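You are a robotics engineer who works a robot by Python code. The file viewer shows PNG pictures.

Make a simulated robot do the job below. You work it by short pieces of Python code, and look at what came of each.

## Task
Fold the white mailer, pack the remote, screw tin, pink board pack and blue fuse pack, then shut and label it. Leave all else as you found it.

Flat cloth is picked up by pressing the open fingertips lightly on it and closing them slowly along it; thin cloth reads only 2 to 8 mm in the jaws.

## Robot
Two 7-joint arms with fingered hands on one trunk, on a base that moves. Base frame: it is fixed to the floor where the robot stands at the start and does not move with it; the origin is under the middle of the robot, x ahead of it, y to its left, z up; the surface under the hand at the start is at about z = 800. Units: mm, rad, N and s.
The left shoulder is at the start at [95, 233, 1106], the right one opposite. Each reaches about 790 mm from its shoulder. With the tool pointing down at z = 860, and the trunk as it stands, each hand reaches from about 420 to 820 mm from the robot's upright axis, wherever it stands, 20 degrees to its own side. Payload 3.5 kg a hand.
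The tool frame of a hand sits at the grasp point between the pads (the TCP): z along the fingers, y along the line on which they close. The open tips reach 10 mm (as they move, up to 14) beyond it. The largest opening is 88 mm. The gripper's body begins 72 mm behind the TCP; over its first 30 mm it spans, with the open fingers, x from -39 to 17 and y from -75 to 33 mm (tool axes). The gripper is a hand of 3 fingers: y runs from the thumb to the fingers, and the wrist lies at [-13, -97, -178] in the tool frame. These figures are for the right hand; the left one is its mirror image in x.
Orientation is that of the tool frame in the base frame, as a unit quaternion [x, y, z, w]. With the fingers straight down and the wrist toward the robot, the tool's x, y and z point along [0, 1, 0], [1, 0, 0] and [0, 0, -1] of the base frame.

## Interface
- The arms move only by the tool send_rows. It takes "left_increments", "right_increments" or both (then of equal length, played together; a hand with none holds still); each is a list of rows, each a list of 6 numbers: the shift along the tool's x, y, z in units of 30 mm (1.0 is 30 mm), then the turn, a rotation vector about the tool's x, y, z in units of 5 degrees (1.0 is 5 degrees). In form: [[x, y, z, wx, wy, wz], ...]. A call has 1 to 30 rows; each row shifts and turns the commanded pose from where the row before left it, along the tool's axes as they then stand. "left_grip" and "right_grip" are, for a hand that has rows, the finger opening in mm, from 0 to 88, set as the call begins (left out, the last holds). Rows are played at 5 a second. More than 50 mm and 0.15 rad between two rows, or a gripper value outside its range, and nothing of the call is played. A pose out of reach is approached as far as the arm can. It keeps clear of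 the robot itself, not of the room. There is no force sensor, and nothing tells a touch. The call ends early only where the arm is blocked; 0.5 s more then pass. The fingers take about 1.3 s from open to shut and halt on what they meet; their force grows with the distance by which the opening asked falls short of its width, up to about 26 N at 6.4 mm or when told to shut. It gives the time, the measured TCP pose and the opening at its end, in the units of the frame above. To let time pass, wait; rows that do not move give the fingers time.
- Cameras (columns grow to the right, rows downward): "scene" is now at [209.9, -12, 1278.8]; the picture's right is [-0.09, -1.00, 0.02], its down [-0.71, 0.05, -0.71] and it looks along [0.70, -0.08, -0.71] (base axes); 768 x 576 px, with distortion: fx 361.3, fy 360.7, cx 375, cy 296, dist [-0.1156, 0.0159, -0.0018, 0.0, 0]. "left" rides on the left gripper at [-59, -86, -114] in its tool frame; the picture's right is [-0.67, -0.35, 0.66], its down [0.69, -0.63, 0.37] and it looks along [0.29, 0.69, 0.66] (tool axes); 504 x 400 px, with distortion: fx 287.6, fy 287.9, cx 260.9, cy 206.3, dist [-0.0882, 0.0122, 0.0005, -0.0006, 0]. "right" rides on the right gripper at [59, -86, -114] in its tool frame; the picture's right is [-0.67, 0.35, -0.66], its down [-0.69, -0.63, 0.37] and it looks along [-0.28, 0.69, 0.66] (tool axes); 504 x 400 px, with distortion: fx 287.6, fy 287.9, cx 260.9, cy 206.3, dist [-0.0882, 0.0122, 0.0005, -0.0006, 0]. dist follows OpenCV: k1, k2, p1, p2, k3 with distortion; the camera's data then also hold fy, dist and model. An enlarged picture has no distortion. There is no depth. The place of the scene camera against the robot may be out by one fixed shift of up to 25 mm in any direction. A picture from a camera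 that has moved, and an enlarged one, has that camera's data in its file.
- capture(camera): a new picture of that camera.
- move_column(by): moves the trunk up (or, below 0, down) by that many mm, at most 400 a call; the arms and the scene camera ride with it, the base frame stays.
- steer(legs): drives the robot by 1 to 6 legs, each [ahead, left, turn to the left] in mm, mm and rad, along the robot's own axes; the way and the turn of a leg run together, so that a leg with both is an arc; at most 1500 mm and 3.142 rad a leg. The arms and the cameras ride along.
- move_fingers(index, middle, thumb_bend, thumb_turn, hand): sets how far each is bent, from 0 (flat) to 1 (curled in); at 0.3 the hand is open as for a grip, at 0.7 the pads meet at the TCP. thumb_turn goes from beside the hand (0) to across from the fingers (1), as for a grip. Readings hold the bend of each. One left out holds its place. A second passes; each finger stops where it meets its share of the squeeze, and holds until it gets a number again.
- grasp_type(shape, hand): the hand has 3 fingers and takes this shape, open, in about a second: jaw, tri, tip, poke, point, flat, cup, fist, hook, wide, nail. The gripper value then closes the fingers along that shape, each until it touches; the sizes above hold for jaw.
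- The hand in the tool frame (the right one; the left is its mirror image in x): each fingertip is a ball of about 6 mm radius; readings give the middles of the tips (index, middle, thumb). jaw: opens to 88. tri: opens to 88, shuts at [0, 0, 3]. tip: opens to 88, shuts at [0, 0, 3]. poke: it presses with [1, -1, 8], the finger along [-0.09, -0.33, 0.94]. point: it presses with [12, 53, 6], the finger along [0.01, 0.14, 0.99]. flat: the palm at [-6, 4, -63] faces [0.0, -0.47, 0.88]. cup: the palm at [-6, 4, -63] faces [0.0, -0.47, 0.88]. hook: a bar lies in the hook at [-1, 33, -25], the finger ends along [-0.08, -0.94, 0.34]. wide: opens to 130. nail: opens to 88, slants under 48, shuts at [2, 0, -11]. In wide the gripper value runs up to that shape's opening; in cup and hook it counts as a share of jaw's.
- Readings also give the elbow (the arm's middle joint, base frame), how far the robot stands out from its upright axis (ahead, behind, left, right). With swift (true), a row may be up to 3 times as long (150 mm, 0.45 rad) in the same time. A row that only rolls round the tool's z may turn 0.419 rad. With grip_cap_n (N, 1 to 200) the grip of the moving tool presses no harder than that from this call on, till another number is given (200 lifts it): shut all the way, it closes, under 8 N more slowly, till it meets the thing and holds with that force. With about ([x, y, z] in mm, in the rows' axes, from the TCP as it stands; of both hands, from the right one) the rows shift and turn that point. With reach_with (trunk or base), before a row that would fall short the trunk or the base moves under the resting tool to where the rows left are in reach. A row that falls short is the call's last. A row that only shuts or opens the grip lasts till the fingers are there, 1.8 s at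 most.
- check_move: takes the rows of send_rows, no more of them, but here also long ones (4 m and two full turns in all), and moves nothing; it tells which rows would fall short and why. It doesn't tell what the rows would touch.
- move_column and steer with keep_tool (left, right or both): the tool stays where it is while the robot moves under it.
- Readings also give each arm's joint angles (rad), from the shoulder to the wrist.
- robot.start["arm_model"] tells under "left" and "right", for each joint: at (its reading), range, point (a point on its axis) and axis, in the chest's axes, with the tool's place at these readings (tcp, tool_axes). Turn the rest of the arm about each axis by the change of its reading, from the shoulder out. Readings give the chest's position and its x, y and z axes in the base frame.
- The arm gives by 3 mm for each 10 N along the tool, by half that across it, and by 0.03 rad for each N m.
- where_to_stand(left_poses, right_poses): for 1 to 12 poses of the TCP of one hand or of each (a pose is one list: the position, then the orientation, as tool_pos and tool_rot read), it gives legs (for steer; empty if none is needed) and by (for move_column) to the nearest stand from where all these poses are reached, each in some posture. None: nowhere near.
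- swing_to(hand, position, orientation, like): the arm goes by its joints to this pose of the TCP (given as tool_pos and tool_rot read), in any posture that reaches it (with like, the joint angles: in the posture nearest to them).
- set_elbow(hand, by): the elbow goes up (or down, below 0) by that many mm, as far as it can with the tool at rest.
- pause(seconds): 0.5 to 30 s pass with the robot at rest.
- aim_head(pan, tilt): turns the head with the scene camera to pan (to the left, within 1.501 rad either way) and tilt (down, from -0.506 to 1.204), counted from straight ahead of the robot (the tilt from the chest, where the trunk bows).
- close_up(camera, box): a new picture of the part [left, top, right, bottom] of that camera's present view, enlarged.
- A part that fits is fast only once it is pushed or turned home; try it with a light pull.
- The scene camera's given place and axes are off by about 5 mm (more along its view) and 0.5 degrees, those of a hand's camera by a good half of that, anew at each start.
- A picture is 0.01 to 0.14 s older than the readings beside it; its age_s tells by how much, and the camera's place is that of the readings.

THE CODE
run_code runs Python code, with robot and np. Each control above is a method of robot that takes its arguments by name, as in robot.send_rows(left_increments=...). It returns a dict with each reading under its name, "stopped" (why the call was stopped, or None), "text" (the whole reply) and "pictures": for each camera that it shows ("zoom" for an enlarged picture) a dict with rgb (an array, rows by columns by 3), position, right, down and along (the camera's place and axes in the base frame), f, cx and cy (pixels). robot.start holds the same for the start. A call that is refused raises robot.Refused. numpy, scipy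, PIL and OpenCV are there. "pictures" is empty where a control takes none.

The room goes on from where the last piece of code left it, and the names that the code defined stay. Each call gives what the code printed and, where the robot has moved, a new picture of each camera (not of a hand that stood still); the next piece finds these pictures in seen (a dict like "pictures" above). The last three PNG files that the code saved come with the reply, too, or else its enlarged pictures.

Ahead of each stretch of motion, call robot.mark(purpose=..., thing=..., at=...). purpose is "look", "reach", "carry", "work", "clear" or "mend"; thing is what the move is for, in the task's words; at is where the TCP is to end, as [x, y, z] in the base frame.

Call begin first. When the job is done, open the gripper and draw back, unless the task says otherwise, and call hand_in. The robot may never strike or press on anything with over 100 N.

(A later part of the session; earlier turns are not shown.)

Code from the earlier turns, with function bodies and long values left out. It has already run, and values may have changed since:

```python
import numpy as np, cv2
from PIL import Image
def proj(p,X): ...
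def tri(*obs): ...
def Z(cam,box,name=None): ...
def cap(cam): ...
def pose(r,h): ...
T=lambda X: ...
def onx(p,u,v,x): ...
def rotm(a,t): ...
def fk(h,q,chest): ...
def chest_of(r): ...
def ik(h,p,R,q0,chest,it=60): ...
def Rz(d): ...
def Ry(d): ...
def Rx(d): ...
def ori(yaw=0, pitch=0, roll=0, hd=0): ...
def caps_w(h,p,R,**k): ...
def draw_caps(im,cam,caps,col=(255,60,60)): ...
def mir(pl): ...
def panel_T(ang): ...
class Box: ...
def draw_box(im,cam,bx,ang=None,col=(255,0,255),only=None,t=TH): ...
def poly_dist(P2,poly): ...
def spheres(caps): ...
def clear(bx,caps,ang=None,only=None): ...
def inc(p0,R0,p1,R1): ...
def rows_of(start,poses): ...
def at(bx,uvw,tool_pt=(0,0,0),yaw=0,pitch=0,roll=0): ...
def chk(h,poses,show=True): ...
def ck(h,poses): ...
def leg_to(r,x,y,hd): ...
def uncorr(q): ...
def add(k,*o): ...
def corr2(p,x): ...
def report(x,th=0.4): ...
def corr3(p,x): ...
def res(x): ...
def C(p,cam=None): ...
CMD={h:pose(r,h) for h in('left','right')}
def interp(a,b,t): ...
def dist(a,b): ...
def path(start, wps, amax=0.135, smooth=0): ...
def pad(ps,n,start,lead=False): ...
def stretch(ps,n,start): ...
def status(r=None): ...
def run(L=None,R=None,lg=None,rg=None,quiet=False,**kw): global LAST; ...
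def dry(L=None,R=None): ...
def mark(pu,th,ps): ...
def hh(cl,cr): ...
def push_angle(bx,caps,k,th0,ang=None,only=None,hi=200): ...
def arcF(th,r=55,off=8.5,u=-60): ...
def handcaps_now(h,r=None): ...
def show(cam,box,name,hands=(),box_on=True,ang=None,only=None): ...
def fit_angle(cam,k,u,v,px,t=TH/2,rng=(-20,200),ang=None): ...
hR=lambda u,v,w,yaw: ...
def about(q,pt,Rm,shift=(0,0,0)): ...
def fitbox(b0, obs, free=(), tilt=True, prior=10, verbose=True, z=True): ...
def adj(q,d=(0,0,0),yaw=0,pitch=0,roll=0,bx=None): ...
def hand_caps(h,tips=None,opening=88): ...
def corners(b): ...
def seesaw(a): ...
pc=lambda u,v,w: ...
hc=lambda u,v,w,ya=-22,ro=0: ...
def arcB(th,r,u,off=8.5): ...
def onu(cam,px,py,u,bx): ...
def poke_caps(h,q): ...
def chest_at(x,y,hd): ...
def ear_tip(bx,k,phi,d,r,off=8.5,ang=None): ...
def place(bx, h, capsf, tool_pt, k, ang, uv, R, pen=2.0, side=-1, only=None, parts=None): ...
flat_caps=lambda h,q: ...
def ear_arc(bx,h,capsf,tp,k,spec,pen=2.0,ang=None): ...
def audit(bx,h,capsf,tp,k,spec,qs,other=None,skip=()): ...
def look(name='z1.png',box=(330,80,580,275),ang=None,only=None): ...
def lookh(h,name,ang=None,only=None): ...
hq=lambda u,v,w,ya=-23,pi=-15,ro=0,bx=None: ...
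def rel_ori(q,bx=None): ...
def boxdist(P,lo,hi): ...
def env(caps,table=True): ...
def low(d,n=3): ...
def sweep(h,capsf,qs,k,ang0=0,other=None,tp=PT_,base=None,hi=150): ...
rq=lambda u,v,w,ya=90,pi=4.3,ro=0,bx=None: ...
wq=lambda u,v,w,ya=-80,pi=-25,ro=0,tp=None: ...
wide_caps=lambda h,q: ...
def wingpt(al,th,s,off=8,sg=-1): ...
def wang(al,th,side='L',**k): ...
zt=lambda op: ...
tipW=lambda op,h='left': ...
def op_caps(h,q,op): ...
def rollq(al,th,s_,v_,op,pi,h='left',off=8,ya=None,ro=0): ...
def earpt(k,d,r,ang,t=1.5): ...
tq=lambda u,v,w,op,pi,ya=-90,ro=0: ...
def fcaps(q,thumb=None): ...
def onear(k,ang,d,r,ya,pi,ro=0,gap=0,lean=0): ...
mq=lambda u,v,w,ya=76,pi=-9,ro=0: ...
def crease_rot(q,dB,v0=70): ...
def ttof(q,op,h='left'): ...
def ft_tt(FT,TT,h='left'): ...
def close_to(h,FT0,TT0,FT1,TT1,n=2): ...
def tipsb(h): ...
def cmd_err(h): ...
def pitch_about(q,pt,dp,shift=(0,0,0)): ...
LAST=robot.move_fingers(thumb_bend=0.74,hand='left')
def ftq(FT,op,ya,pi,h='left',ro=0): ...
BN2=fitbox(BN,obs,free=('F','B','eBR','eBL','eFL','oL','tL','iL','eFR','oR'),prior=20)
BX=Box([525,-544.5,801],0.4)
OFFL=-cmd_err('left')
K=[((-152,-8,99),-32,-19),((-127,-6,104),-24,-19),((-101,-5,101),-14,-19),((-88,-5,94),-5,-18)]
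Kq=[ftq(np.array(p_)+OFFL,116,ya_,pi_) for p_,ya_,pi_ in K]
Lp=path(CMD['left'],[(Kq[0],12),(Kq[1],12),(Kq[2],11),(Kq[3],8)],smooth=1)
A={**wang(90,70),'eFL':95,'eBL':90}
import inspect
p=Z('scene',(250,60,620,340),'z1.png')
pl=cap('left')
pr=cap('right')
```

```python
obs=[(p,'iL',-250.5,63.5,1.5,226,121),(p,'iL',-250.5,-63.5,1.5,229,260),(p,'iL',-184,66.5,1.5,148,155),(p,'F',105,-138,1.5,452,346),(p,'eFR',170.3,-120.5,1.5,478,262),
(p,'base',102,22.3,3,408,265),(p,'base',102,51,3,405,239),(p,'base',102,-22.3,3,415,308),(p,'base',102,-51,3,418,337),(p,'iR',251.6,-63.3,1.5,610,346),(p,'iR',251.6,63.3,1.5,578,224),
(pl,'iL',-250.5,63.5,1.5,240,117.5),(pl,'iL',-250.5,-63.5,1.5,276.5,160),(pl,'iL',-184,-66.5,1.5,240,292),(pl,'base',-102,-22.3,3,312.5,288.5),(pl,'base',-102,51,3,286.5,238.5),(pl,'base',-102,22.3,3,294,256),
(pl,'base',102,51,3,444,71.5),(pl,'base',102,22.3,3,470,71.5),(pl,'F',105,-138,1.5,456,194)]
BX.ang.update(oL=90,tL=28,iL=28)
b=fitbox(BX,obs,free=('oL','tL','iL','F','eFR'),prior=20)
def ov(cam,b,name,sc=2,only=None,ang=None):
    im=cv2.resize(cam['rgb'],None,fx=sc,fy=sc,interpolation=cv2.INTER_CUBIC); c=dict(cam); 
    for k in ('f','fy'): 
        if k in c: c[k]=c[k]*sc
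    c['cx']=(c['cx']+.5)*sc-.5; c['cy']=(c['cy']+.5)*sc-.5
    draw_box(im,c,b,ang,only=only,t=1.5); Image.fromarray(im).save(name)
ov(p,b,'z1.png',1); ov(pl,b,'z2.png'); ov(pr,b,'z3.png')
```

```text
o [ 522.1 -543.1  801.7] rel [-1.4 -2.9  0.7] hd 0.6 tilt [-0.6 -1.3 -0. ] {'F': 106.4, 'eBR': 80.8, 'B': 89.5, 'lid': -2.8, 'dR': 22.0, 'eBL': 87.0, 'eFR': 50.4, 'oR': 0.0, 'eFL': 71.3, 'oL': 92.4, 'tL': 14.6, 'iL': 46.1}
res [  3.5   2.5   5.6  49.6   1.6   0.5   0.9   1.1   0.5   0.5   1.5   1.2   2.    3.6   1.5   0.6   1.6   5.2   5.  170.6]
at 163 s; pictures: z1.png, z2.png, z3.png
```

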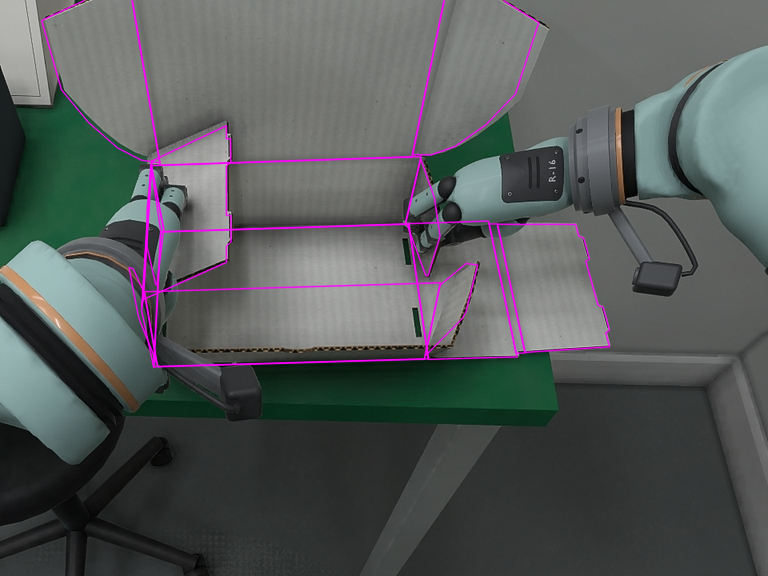

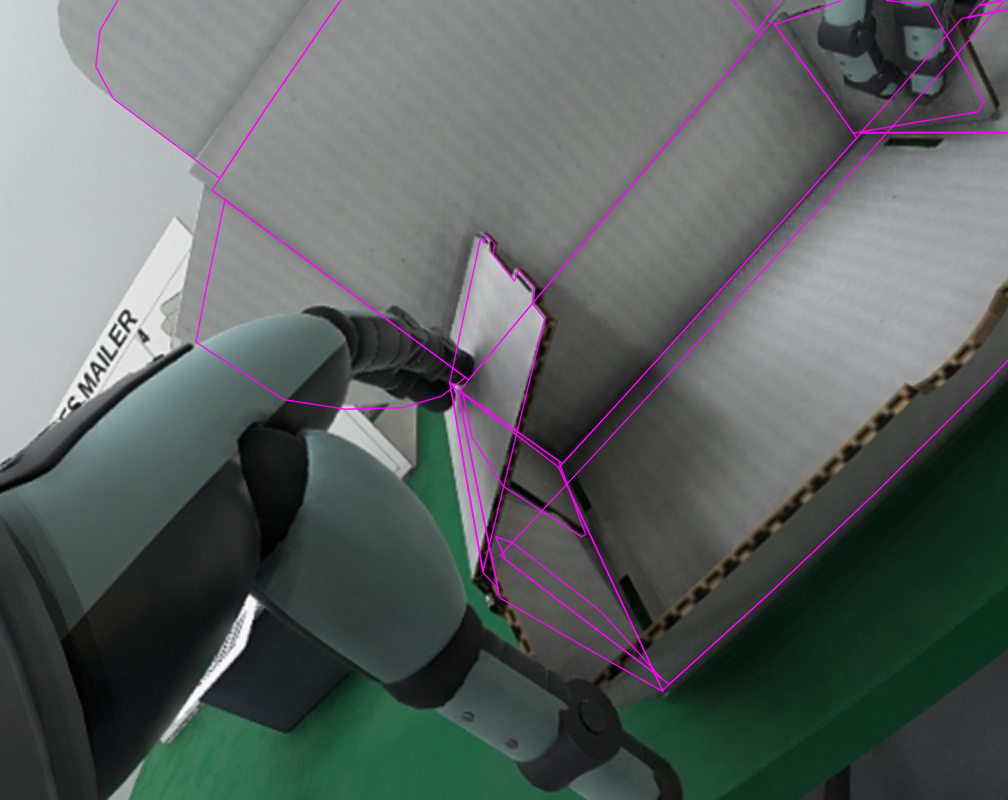

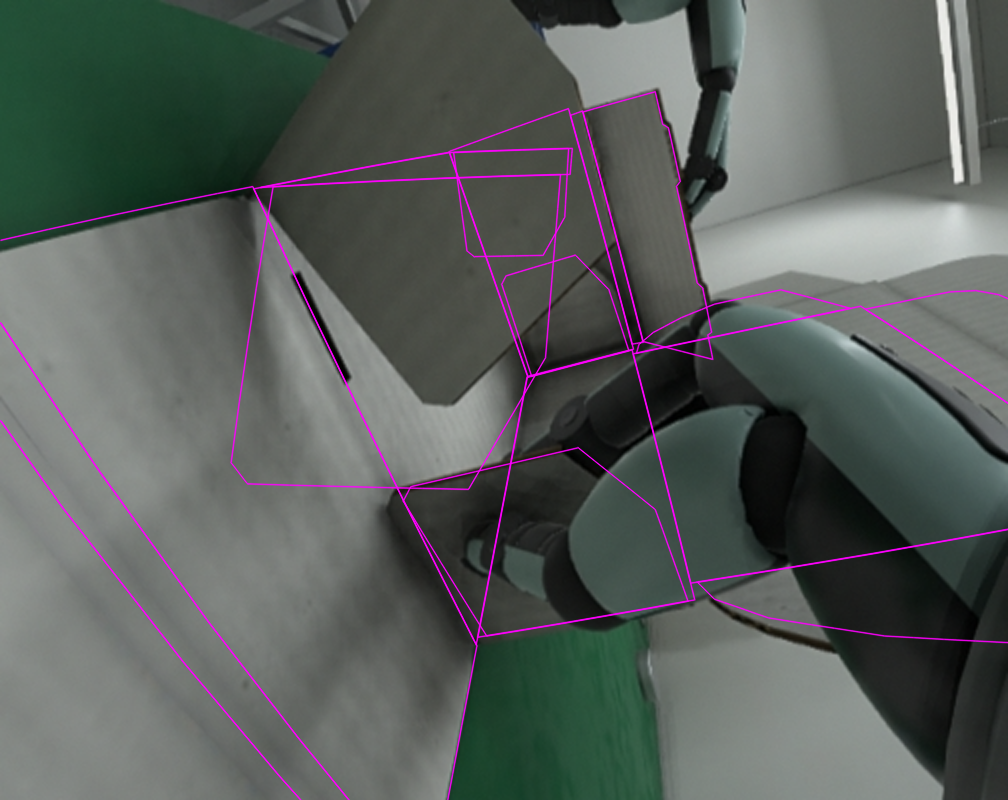

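```python
for Fa in (55,62,70):
    Ts=panel_T({**BX.ang,'F':Fa}); X=BX.w(Ts['F'][0]@[105,-138,1.5]+Ts['F'][1]); print(Fa,proj(p,X),proj(pl,X)*2)
obs2=[o for o in obs if o[1] not in('F','eFR')]
b=fitbox(BX,obs2,free=('oL','tL','iL'),prior=10)
b.ang['F']=62
ov(p,b,'z1.png',1); ov(pl,b,'z2.png'); ov(pr,b,'z3.png')
```

```text
55 [[449.3 359.9]] [[1516.6 -147.8]]
62 [[449.6 347.7]] [[1411.7 -136.9]]
70 [[449.5 333.9]] [[1313.8 -124.1]]
o [ 521.4 -543.8  802. ] rel [-0.7 -3.6  1. ] hd 1.0 tilt [-0.5 -0.8 -0. ] {'F': 63.2, 'eBR': 80.8, 'B': 89.5, 'lid': -2.8, 'dR': 22.0, 'eBL': 87.0, 'eFR': 68.0, 'oR': 0.0, 'eFL': 71.3, 'oL': 90.5, 'tL': 25.1, 'iL': 37.6}
res [4.1 2.5 5.5 0.7 0.8 0.7 1.1 0.4 2.6 1.3 1.4 3.2 1.4 0.8 1.7 4.8 4.5]
at 163 s; pictures: z1.png, z2.png, z3.png
```

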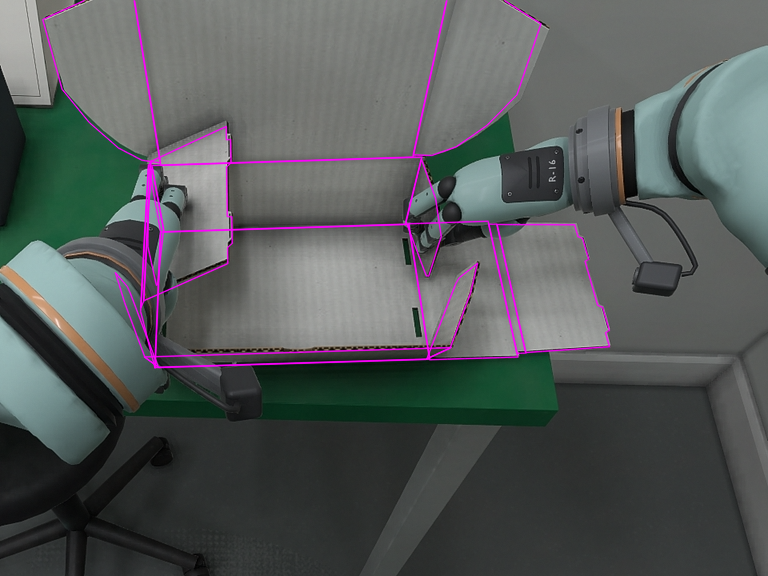

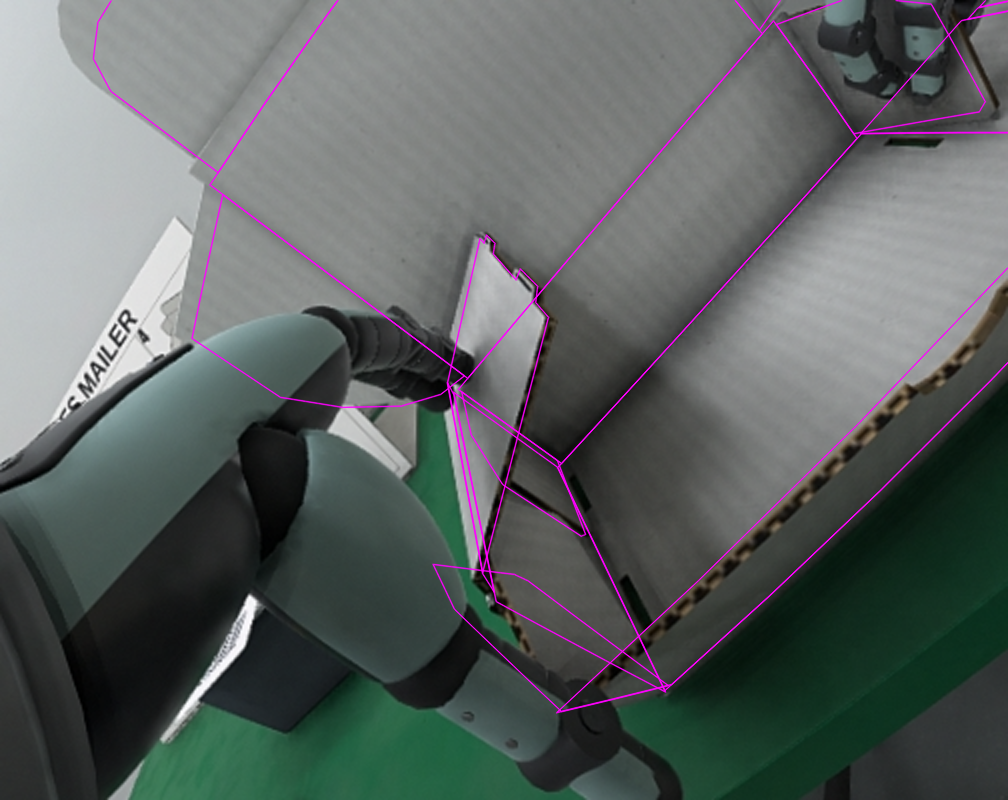

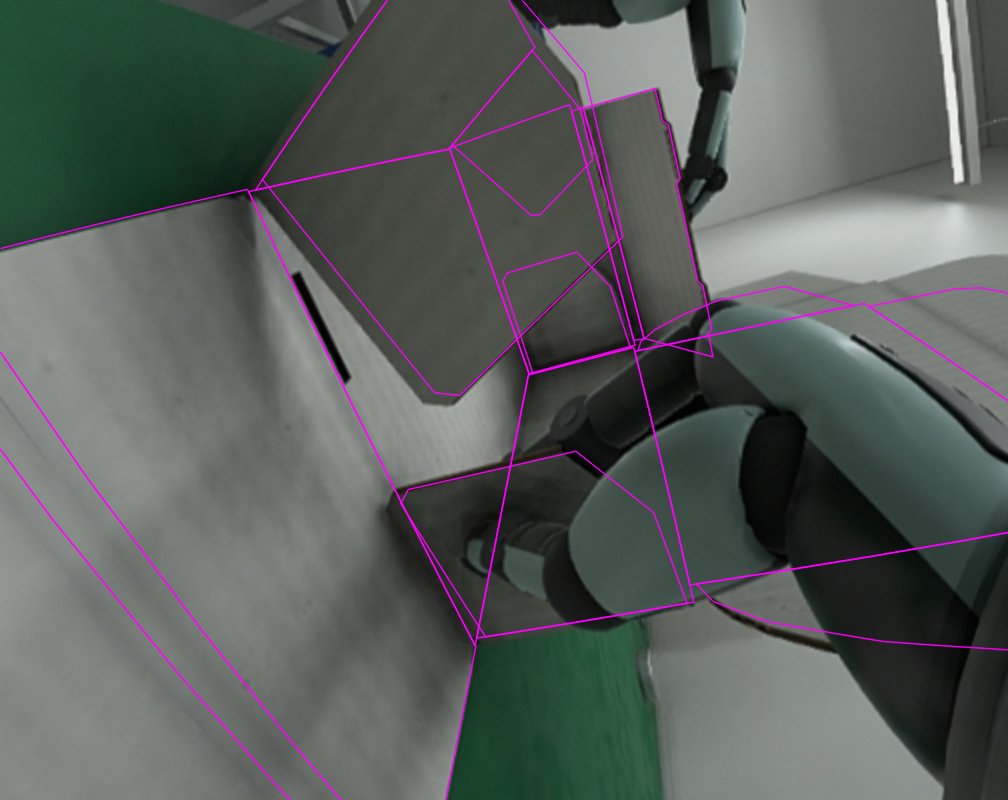

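```python
BX.ang.update(oL=90.5,tL=28,iL=34,F=62,eFL=92,eBL=89)
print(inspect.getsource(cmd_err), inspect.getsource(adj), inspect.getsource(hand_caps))
cL=CMD['left']; FT0=BX.b(cL[0]+cL[1]@tipW(116)); TT0=ttof(cL,116); print(FT0,TT0)
print(clear(BX,handcaps_now('left'),only=['F','iL','tL','oL','eFL']))
for FT,TT,Fa,th in [((-88,-1,93),(-93,-103,57),70,66),((-88,1,91),(-90,-81,59),86,70),((-88,1,83),(-90,-80,59),87,90),((-85,1,74),(-90,-80,59),87,115)]:
    q,op,ya,pi=ft_tt(FT,TT); c=op_caps('left',q,op); A=wang(90,th,F=Fa)
    print(round(op,1),round(ya,1),round(pi,1),low(clear(BX,c,A),4),low(env(c),2),ck('left',[q]))
```

```text
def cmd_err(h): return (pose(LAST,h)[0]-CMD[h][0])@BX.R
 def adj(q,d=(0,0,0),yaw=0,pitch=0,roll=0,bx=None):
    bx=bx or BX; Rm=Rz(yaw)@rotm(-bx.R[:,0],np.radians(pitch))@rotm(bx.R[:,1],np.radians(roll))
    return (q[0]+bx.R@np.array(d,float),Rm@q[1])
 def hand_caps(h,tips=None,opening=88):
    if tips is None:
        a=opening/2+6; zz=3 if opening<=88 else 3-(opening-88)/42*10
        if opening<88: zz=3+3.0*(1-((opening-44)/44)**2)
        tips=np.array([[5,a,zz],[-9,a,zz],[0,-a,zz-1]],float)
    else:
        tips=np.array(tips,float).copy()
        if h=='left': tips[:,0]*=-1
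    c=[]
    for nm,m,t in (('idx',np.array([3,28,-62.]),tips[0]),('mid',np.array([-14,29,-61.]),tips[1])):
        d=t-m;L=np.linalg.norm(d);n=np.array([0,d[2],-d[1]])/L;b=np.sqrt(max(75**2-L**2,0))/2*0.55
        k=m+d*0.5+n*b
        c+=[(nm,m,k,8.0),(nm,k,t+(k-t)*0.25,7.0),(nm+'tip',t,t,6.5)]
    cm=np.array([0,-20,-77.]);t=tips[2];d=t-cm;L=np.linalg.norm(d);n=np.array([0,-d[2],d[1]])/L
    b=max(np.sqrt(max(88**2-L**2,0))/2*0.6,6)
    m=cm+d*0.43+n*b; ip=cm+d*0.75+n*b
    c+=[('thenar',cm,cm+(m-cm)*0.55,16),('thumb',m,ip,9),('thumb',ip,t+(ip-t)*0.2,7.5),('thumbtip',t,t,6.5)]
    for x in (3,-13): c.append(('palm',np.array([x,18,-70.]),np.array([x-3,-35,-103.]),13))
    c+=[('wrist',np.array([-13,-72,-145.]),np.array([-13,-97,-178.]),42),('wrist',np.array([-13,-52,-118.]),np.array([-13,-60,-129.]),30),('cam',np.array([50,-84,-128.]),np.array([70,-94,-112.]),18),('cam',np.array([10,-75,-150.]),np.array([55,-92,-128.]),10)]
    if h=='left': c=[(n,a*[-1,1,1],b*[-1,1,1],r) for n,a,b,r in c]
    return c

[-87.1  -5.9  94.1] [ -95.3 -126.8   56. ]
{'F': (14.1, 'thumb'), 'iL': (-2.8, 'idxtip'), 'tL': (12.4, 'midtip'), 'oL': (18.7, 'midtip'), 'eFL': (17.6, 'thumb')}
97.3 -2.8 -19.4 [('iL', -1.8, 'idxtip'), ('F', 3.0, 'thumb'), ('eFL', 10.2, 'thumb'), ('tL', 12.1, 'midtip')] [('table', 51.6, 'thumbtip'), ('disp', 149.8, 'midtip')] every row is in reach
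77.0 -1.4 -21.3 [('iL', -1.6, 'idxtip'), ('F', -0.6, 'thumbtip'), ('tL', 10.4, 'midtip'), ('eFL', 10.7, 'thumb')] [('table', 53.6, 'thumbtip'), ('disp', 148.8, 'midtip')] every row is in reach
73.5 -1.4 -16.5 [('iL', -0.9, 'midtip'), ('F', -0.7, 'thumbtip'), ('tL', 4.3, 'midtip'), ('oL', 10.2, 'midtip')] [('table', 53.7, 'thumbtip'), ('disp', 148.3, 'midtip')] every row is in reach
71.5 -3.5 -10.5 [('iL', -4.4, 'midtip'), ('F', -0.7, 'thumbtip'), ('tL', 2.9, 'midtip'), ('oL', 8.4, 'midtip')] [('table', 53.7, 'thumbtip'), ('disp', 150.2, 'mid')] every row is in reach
at 163 s; pictures: scene
```

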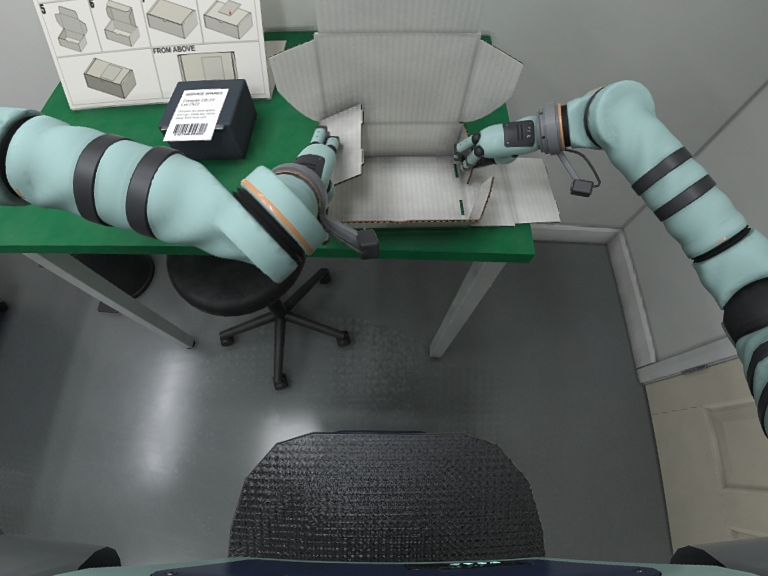

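```python
FT1=np.array([-87.5,-3,92.]); TT1=np.array([-90.5,-86,60.])
qs,op=close_to('left',FT0,TT0,FT1,TT1,3); print(op)
mark('work','white mailer: front wall upright',qs[-1])
run(L=qs+[qs[-1]],lg=op)
print(tipsb('left'),tipsb('right'))
p=Z('scene',(250,60,620,340),'z1.png')
pl=cap('left'); Image.fromarray(pl['rgb']).resize((1008,800),Image.LANCZOS).save('z2.png')
pr=cap('right'); Image.fromarray(pr['rgb']).resize((1008,800),Image.LANCZOS).save('z3.png')
```

```text
78.00561780022652
left uvw [-87.1 -44.4  78.4] err [-0.4  1.5 -1.1] rot(deg) [0.2 0.  0.2] open 86.0 [0.31, 0.34, 0.05, 1.0] tips [[-3.0, 47.0, 3.1], [9.8, 45.0, 3.4], [1.9, -58.7, -2.5]]
right uvw [107.6  22.1  30.1] err [1.6 1.1 3.9] rot(deg) [ 0.6 -0.6 -0.7] open 0.1 [0.71, 0.71, 0.66, 1.0] tips [[5.1, 0.7, 2.9], [-9.4, 2.9, 2.8], [2.1, -7.9, 2.4]]
t 164.8 stopped None chest [2.3, -523.1, 1093.8]
[[-82.6   0.4  92.6]
 [-95.5  -0.9  91.6]
 [-90.8 -99.9  59.4]] [[106.   18.4  25.8]
 [103.7  31.4  32.3]
 [114.1  22.3  24.7]]
at 165 s; pictures: scene, left, z1.png, z2.png, z3.png
```

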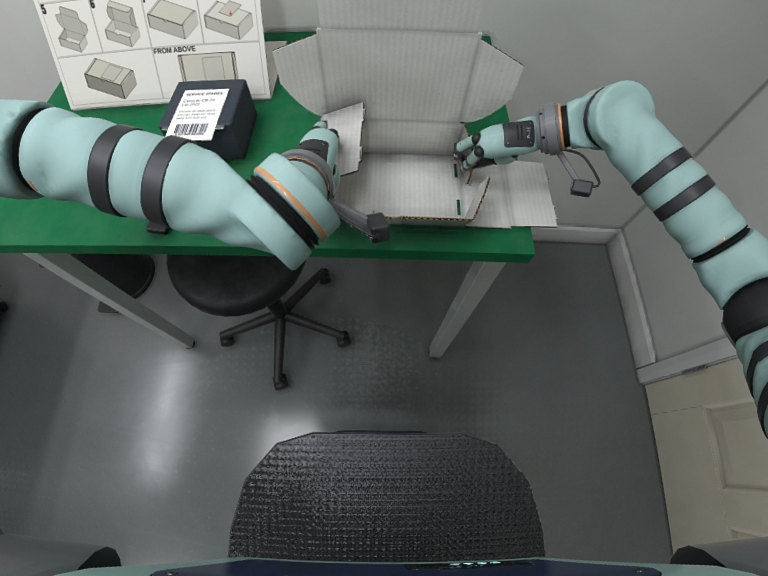

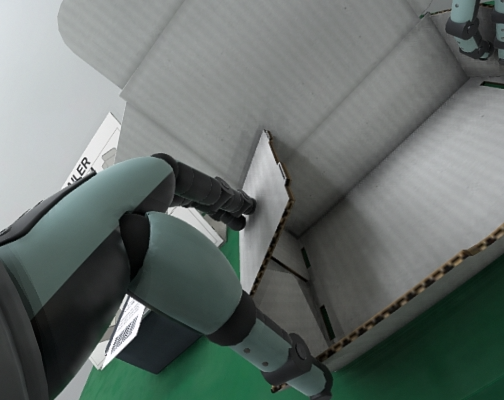

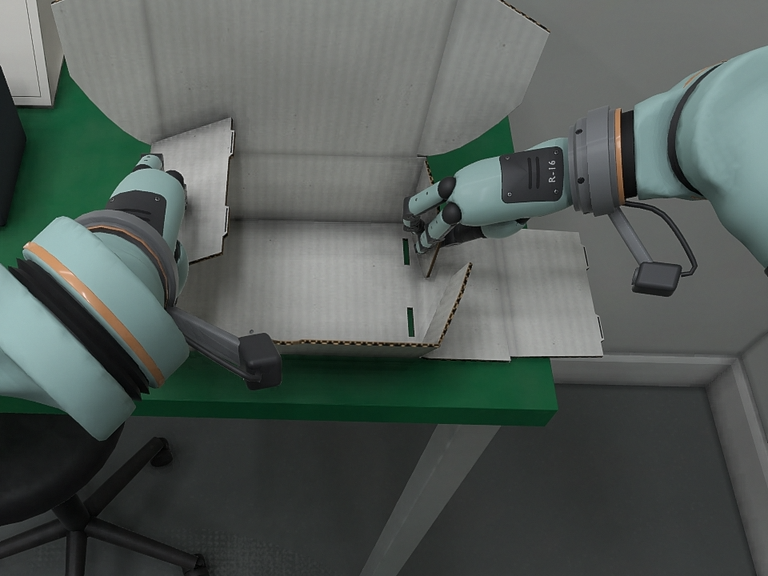

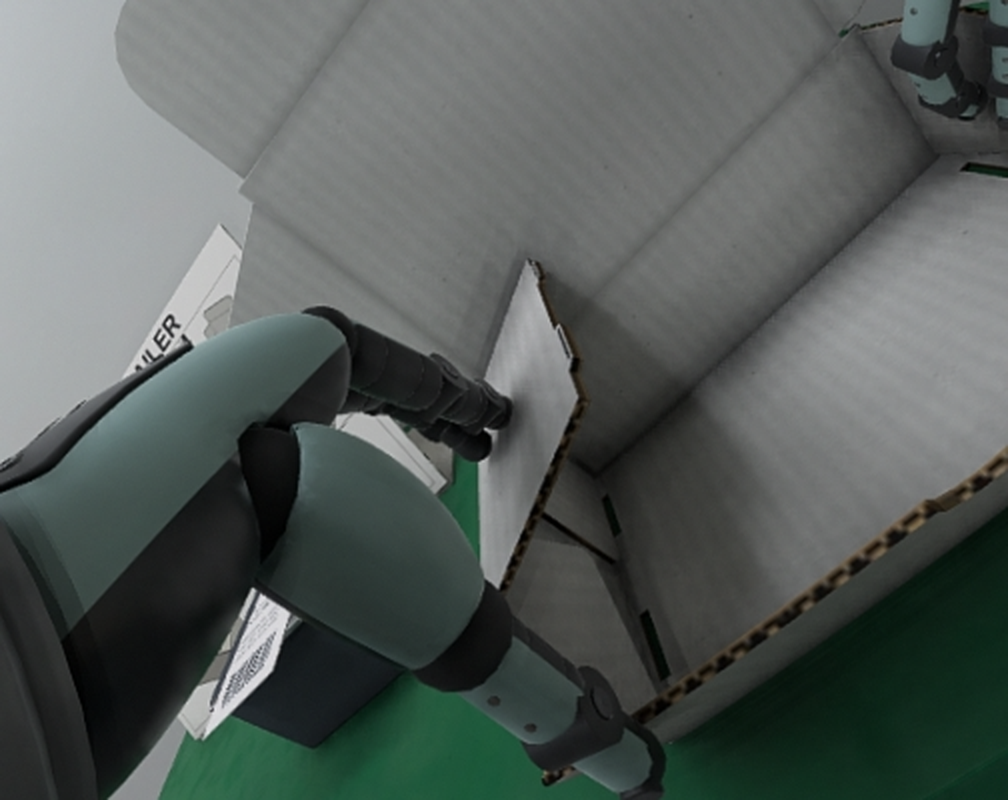

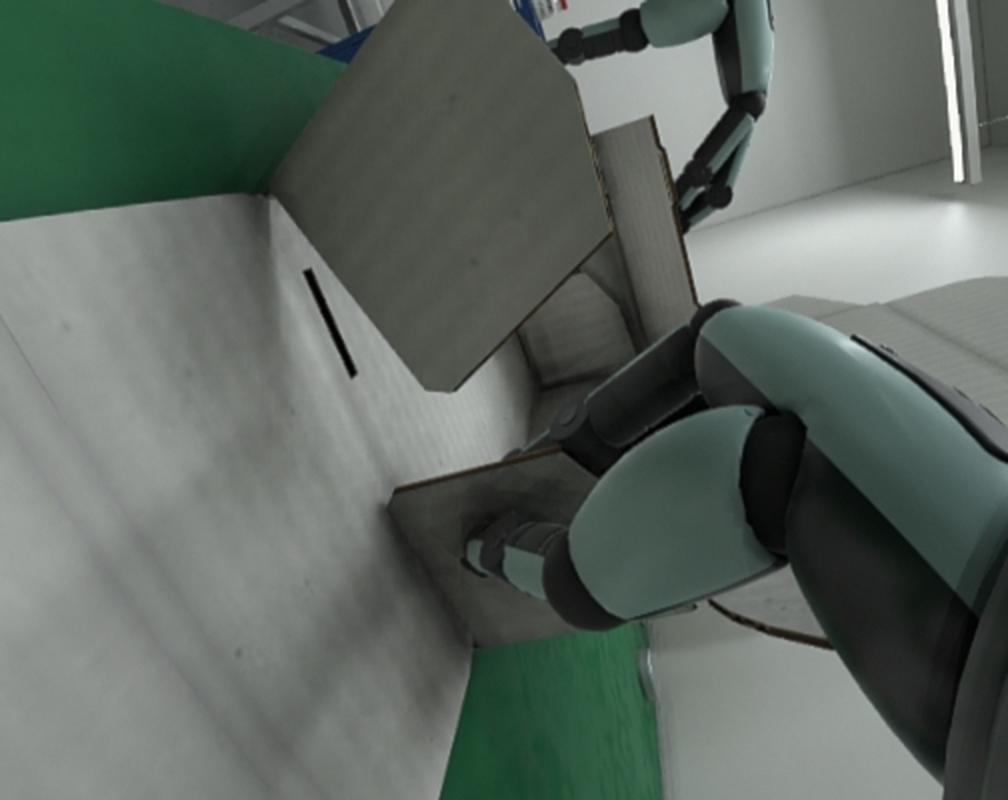

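```python
obs=[(p,'iL',-250.5,63.5,1.5,230.5,117),(p,'iL',-250.5,-63.5,1.5,222,252),(p,'iL',-184,66.5,1.5,152,144),(p,'F',105,-138,1.5,439,345),(p,'eFR',170.3,-120.5,1.5,471,264),
(p,'base',102,22.3,3,406.5,265),(p,'base',102,51,3,404.5,239),(p,'base',102,-22.3,3,409.5,307.5),(p,'base',102,-51,3,411.5,337),(p,'iR',251.6,-63.3,1.5,603,356),(p,'iR',251.6,63.3,1.5,579,232.5),
(pl,'iL',-250.5,63.5,1.5,264.5,130),(pl,'iL',-250.5,-63.5,1.5,292,200),(pl,'base',-102,-22.3,3,322,305),(pl,'base',-102,-51,3,332,339),(pl,'base',-102,51,3,303,248),(pl,'base',-102,22.3,3,308,267),
(pl,'F',-105,-138,1.5,272,390)]
b=fitbox(BX,obs,free=('oL','tL','iL','F','eFR'),prior=10)
ov(p,b,'z1.png',1); ov(pl,b,'z2.png'); 
z=Z('right',(250,0,400,200),'z3.png')
p_,R_=pose(LAST,'left'); print([b.b(p_+R_@t) for t in LAST['left_fingertips']])
print(clear(b,handcaps_now('left'),only=['F','iL','tL','oL','eFL']))
```

```text
o [ 527.4 -541.   803.2] rel [-3.5  2.4  2.2] hd -2.3 tilt [-0.3 -0.6 -0. ] {'F': 62.0, 'eBR': 80.8, 'B': 89.5, 'lid': -2.8, 'dR': 22.0, 'eBL': 89.0, 'eFR': 67.9, 'oR': 0.0, 'eFL': 92.0, 'oL': 90.3, 'tL': 26.0, 'iL': 40.3}
res [3.2 2.5 3.7 1.4 0.2 0.2 0.1 0.5 0.3 1.  0.9 0.5 2.  0.9 1.3 1.4 0.2 1.3]
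[array([-78. ,  -6.3,  91.2]), array([-90.8,  -8.2,  90.3]), array([ -81.8, -106.7,   57.5])]
{'F': (-2.8, 'thumb'), 'iL': (-5.4, 'idxtip'), 'tL': (12.4, 'midtip'), 'oL': (18.6, 'midtip'), 'eFL': (15.5, 'thumb')}
at 165 s; pictures: z1.png, z2.png, z3.png
```

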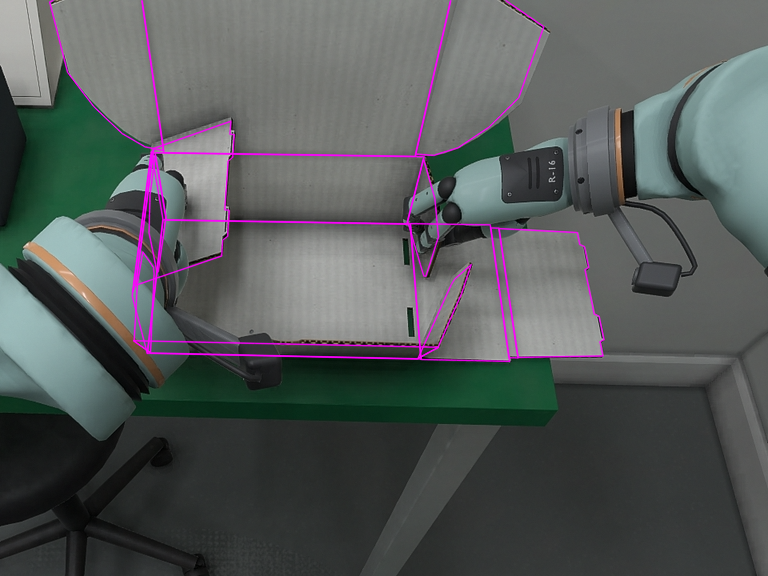

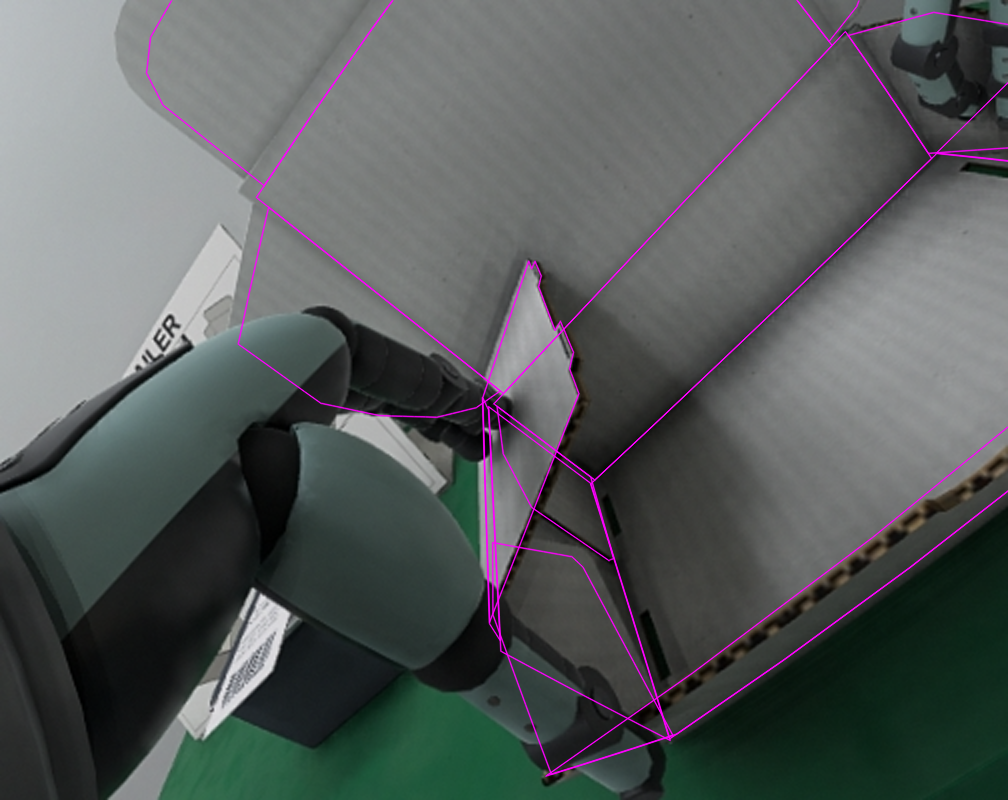

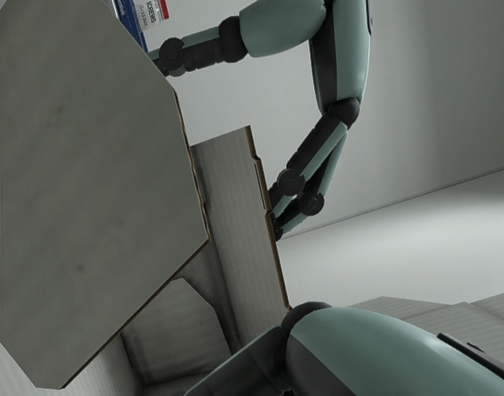

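```python
z=Z('left',(220,190,380,400)); im=np.clip((z['rgb'].astype(float)/255)**0.6*300,0,255).astype(np.uint8); Image.fromarray(cv2.resize(im,None,fx=2,fy=2,interpolation=cv2.INTER_CUBIC)).save('z1.png'); print(im.shape)
z2=dict(z); z2['rgb']=im; ov(z2,b,'z2.png',2,only=['eFL','eBL','oL','iL','tL','F'])
print(robot.start['text'][:3000])
```

```text
(396, 504, 3)
time: 0.0
left_tool_pos: [463.2, 46.9, 1028.7]
left_tool_rot: [0.707, 0.707, -0.001, 0.0]
left_opening: 87.7
left_shape: jaw
left_bend: [0.3, 0.3, 0.3, 0.97]
left_fingertips: [[-5.3, 48.8, 2.0], [8.6, 50.6, 3.1], [-0.3, -49.1, 0.9]]
left_joint angles: [1.791, 0.859, -1.052, 2.133, 1.969, -2.194, 2.361]
left_elbow: [372.3, 344.2, 1162.5]
right_tool_pos: [450.5, -334.5, 1020.0]
right_tool_rot: [0.708, 0.707, 0.0, -0.001]
right_opening: 87.4
right_shape: jaw
right_bend: [0.3, 0.3, 0.3, 0.97]
right_fingertips: [[4.6, 49.5, 2.3], [-9.7, 49.9, 2.2], [-0.7, -49.4, 1.0]]
right_joint angles: [1.442, 1.941, -1.012, 2.285, 1.831, -1.265, 1.225]
right_elbow: [121.9, -520.1, 1201.2]
trunk travel left (down, up): [-175.0, 280.0]
robot x, y, heading: [1.3, 2.6, 0.002]
stands out: [527.0, 230.0, 404.0, 596.0]
chest position: [35.8, -0.7, 1094.8]
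chest axes: [[0.9781, 0.0002, -0.2081], [0.0, 1.0, 0.001], [0.2081, -0.001, 0.9781]]
head pan, tilt: [-0.094, 0.579]
at 165 s; pictures: z1.png, z2.png
```

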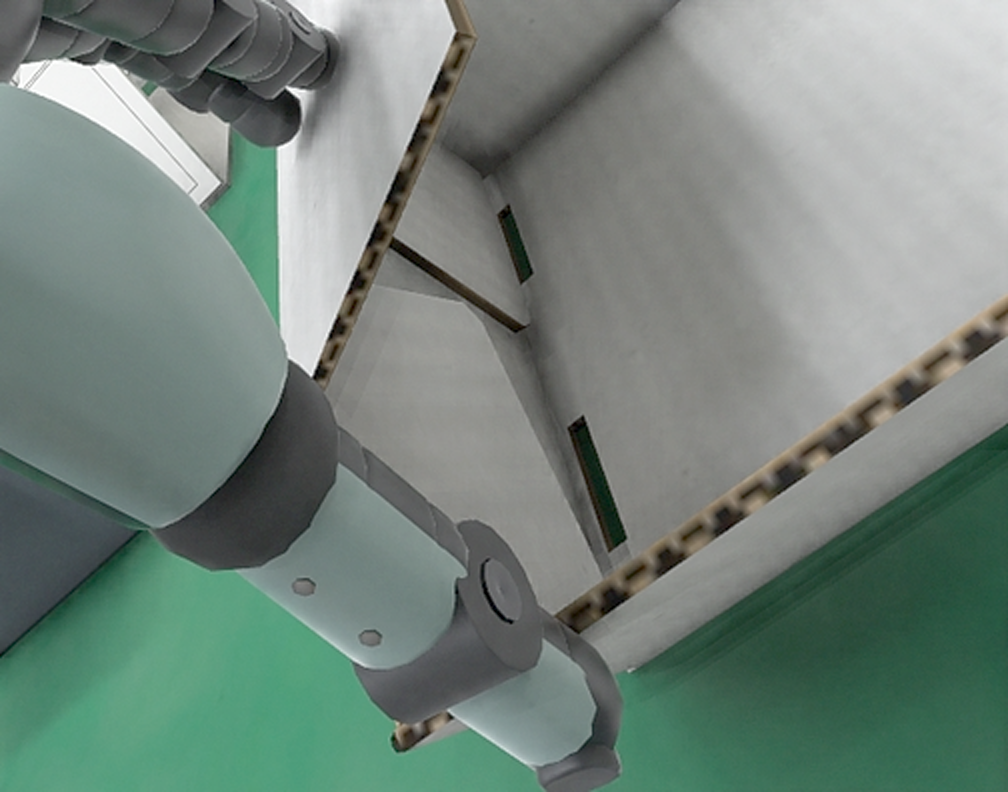

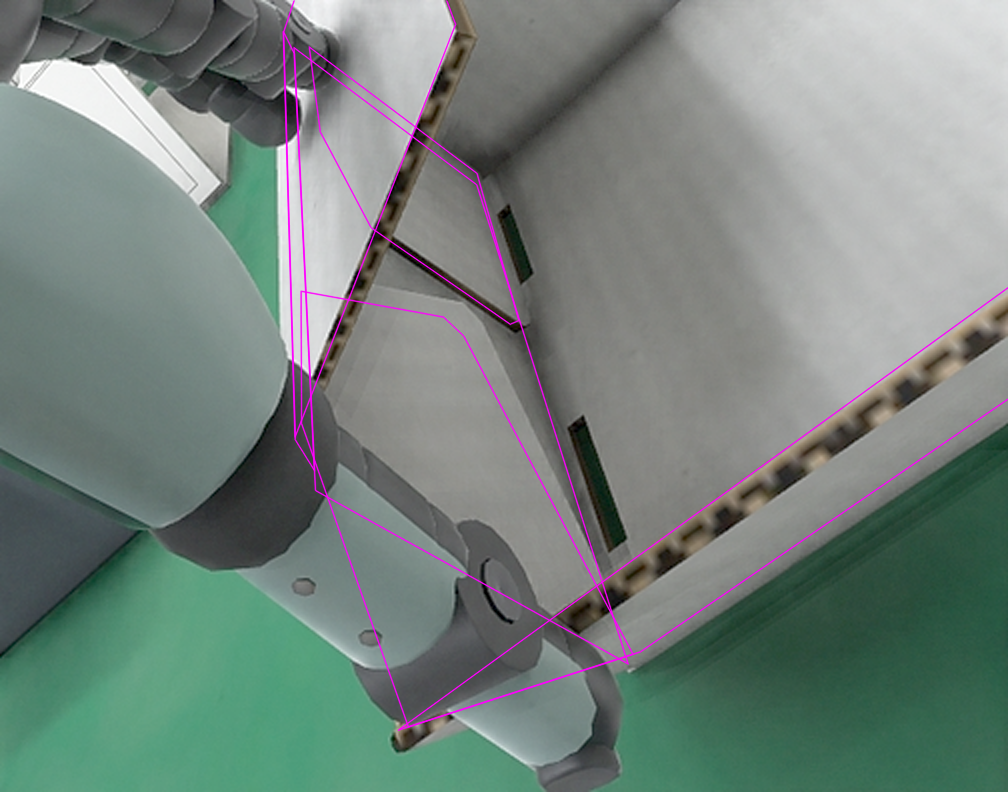

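```python
zl=Z('left',(205,160,325,260)); zr=Z('right',(300,10,400,130))
p_,R_=pose(LAST,'left'); TW=[p_+R_@t for t in LAST['left_fingertips']]
for zz,nm in ((zl,'z1.png'),(zr,'z2.png')):
    im=np.clip((zz['rgb'].astype(float)/255)**0.6*280,0,255).astype(np.uint8).copy()
    for X in TW:
        uv=proj(zz,X)[0]; r=6*zz['f']/((X-zz['position'])@zz['along']); cv2.circle(im,tuple(uv.astype(int)),int(r),(255,255,0),1)
    z2=dict(zz); z2['rgb']=im; ov(z2,b,nm,2,only=['oL','iL','tL','F'])
bl=fitbox(b,[o for o in obs if o[0] is pl],free=('oL','tL','iL','F'),prior=5)
print([bl.b(X) for X in TW]); print(clear(bl,handcaps_now('left'),only=['F','iL','tL']))
```

```text
o [ 526.  -541.2  804.1] rel [ 0.3 -1.3  0.9] hd -2.7 tilt [ 0.1 -1.3 -0. ] {'F': 62.7, 'eBR': 80.8, 'B': 89.5, 'lid': -2.8, 'dR': 22.0, 'eBL': 89.0, 'eFR': 67.9, 'oR': 0.0, 'eFL': 92.0, 'oL': 90.9, 'tL': 26.1, 'iL': 40.4}
res [0.3 0.3 0.7 0.5 0.9 0.6 0. ]
[array([-77.1,  -4.8,  91.3]), array([-89.9,  -6.8,  90.6]), array([ -80.6, -105.5,   58.4])]
{'F': (-3.2, 'thumb'), 'iL': (-4.8, 'idxtip'), 'tL': (12.6, 'midtip')}
at 165 s; pictures: z1.png, z2.png
```

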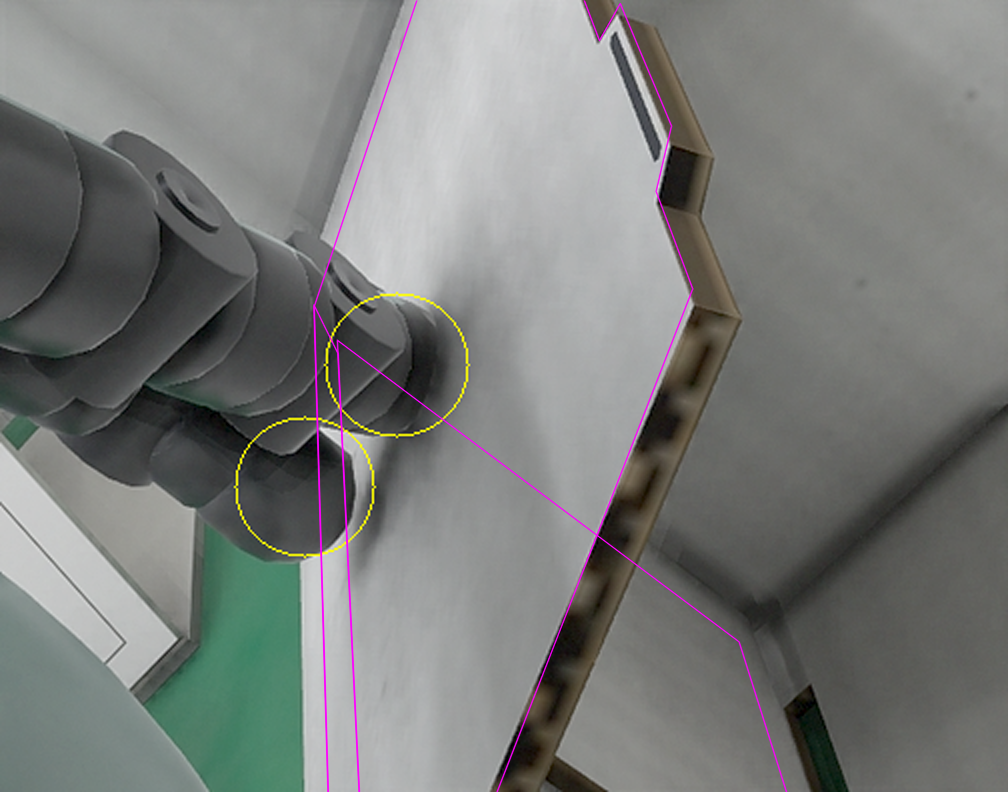

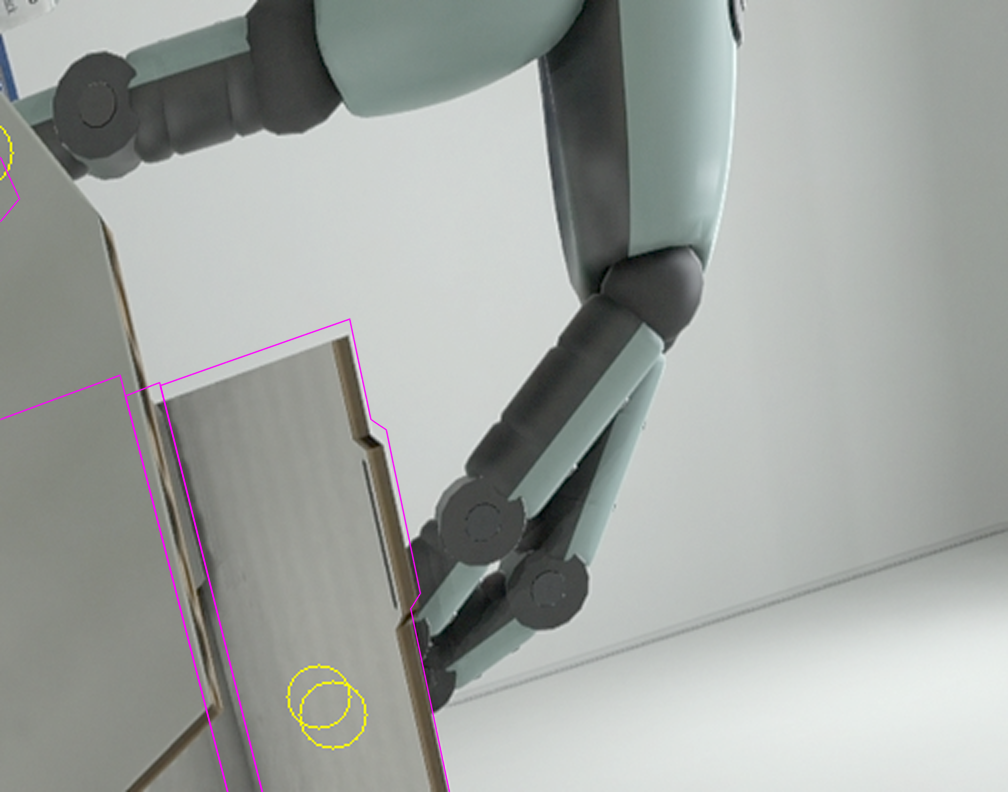

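```python
BX=Box(np.array([527,-541,801.]),-2.4); BX.ang=dict(b.ang); BX.ang['eFL']=96
def two_pt(A,Bp,a,b_,roll=0,bx=None):
    # tool points a,b_ -> a at box point A, b_ on the line toward box point Bp; roll about that line (+ = hand top toward +u when the line points along +v)
    bx=bx or BX; A=np.array(A,float);Bp=np.array(Bp,float);a=np.array(a,float);b_=np.array(b_,float)
    d=bx.R@(A-Bp); d/=np.linalg.norm(d); t=(a-b_)/np.linalg.norm(a-b_)
    zt_=np.array([0,0,1.]); z1=zt_-t*(zt_@t); z1/=np.linalg.norm(z1)
    dn=np.array([0,0,-1.]); z2=dn-d*(dn@d); z2/=np.linalg.norm(z2); z2=rotm(d,np.radians(roll))@z2
    R=np.c_[d,z2,np.cross(d,z2)]@np.c_[t,z1,np.cross(t,z1)].T
    return (bx.w(*A)-R@a,R)
cL=CMD['left']; tp=np.array(LAST['left_fingertips']); M0,T0=[BX.b(cL[0]+cL[1]@t) for t in tp[1:]]
print(M0,T0,tipsb('left'),cmd_err('left'))
for ro in (0,-5,-15):
    q=two_pt(M0,T0,tp[1],tp[2],ro); print(ro,dist(q,cL),BX.b(q[0]+q[1]@tp[0]))
q1=two_pt(M0+[-1,0,-3.5],T0,tp[1],tp[2],-15)
mt=lambda op:np.array([9.4,op/2+5.8,zt(op)]); tt=lambda op:np.array([0.5,-op/2-5.5,zt(op)-1.2])
q2=two_pt(M0+[-8,-22,-7.5],T0+[-2,26,5],mt(46),tt(46),-15)
for q,T_ in((q1,tp),(q2,[mt(46)-[14,0,0],mt(46),tt(46)])):
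    print(BX.b(q[0]),[BX.b(q[0]+q[1]@t) for t in T_],BX.b(q[0]+q[1]@tp[2]),low(env(caps_w('left',*q,tips=T_)),2),ck('left',[q]))
```

```text
[-91.2  -8.9  92.5] [ -82.  -107.6   60.7] [[ -79.    -5.5   92.6]
 [ -91.7   -7.4   91.6]
 [ -82.3 -106.1   59.4]] [-0.4  1.5 -1.1]
0 (np.float64(0.18369530413755814), np.float64(0.028681057545166522)) [-78.4  -6.8  93.1]
-5 (np.float64(0.37518468802868293), np.float64(0.05858540505454997)) [-78.4  -7.2  94.2]
-15 (np.float64(1.4897396158905913), np.float64(0.23311833025398296)) [-78.8  -7.9  96.3]
[-81.7 -52.7  78.8] [array([-79.9,  -7.6,  92.8]), array([-92.2,  -8.9,  89. ]), array([ -81.9, -108.5,   60.4])] [ -81.9 -108.5   60.4] [('table', 53.9, 'thumbtip'), ('disp', 148.3, 'mid')] every row is in reach
[-87.3 -59.   80.7] [array([-85.4, -30.1,  87.6]), array([-99.2, -30.9,  85. ]), array([-83.6, -83.1,  65.1])] [ -82.3 -113.6   59.5] [('table', 58.6, 'thumbtip'), ('disp', 151.7, 'mid')] every row is in reach
at 165 s; pictures: scene
```

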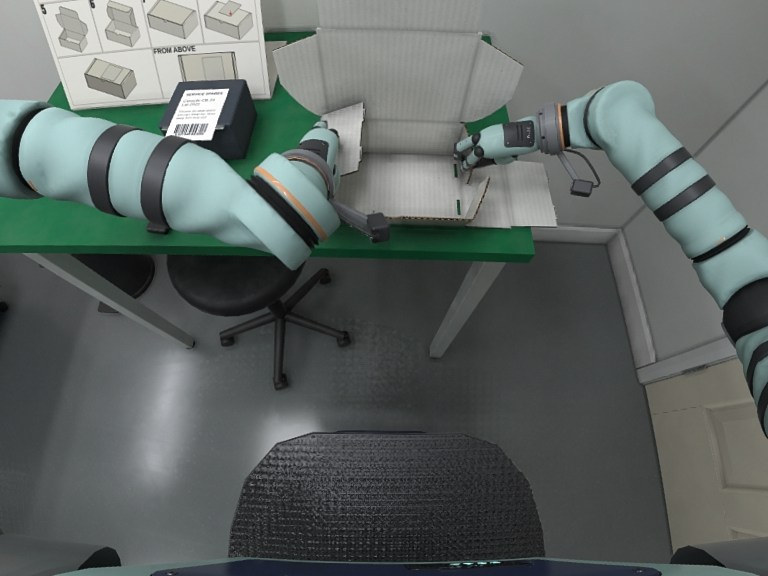

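```python
q1=two_pt(M0+[-1,0,-3.2],T0+[0,0.5,0],tp[1],tp[2],-24); print(BX.b(q1[0]+q1[1]@tp[0]),ck('left',[q1]),low(env(caps_w('left',*q1,tips=tp)),3))
mark('work','white mailer: left inner wall',q1)
run(L=path(CMD['left'],[(q1,10)],amax=0.13))
print(tipsb('left'),tipsb('right'))
def snap(box=(250,60,620,340)):
    global p,pl,pr
    p=Z('scene',box); pl=cap('left'); pr=cap('right')
    ov(p,BX,'z1.png',1); ov(pl,BX,'z2.png'); ov(pr,BX,'z3.png')
snap()
```

```text
[-80.5  -8.3  94.9] every row is in reach [('table', 53.8, 'thumbtip'), ('disp', 144.3, 'mid'), ('label', 152.3, 'mid')]
left uvw [-82.4 -51.6  78.7] err [-0.3  1.3 -1.1] rot(deg) [ 0.1  0.1 -0.2] open 78.8 [0.36, 0.37, 0.33, 0.99] tips [[-4.3, 40.7, 4.8], [8.9, 42.6, 1.9], [1.2, -40.3, 4.0]]
right uvw [110.3  25.7  30.2] err [1.9 1.4 4. ] rot(deg) [ 0.7 -0.5 -0.7] open 0.1 [0.71, 0.71, 0.66, 1.0] tips [[5.1, 0.7, 2.9], [-9.5, 3.0, 3.2], [2.1, -7.9, 2.4]]
t 166.0 stopped None chest [2.1, -523.1, 1093.7]
[[-78.5 -12.4  90.7]
 [-91.9 -10.4  89.1]
 [-80.2 -87.7  60.4]] [[108.9  21.9  25.9]
 [105.8  35.   32.1]
 [116.9  26.2  24.8]]
at 166 s; pictures: scene, left, z1.png, z2.png, z3.png
```

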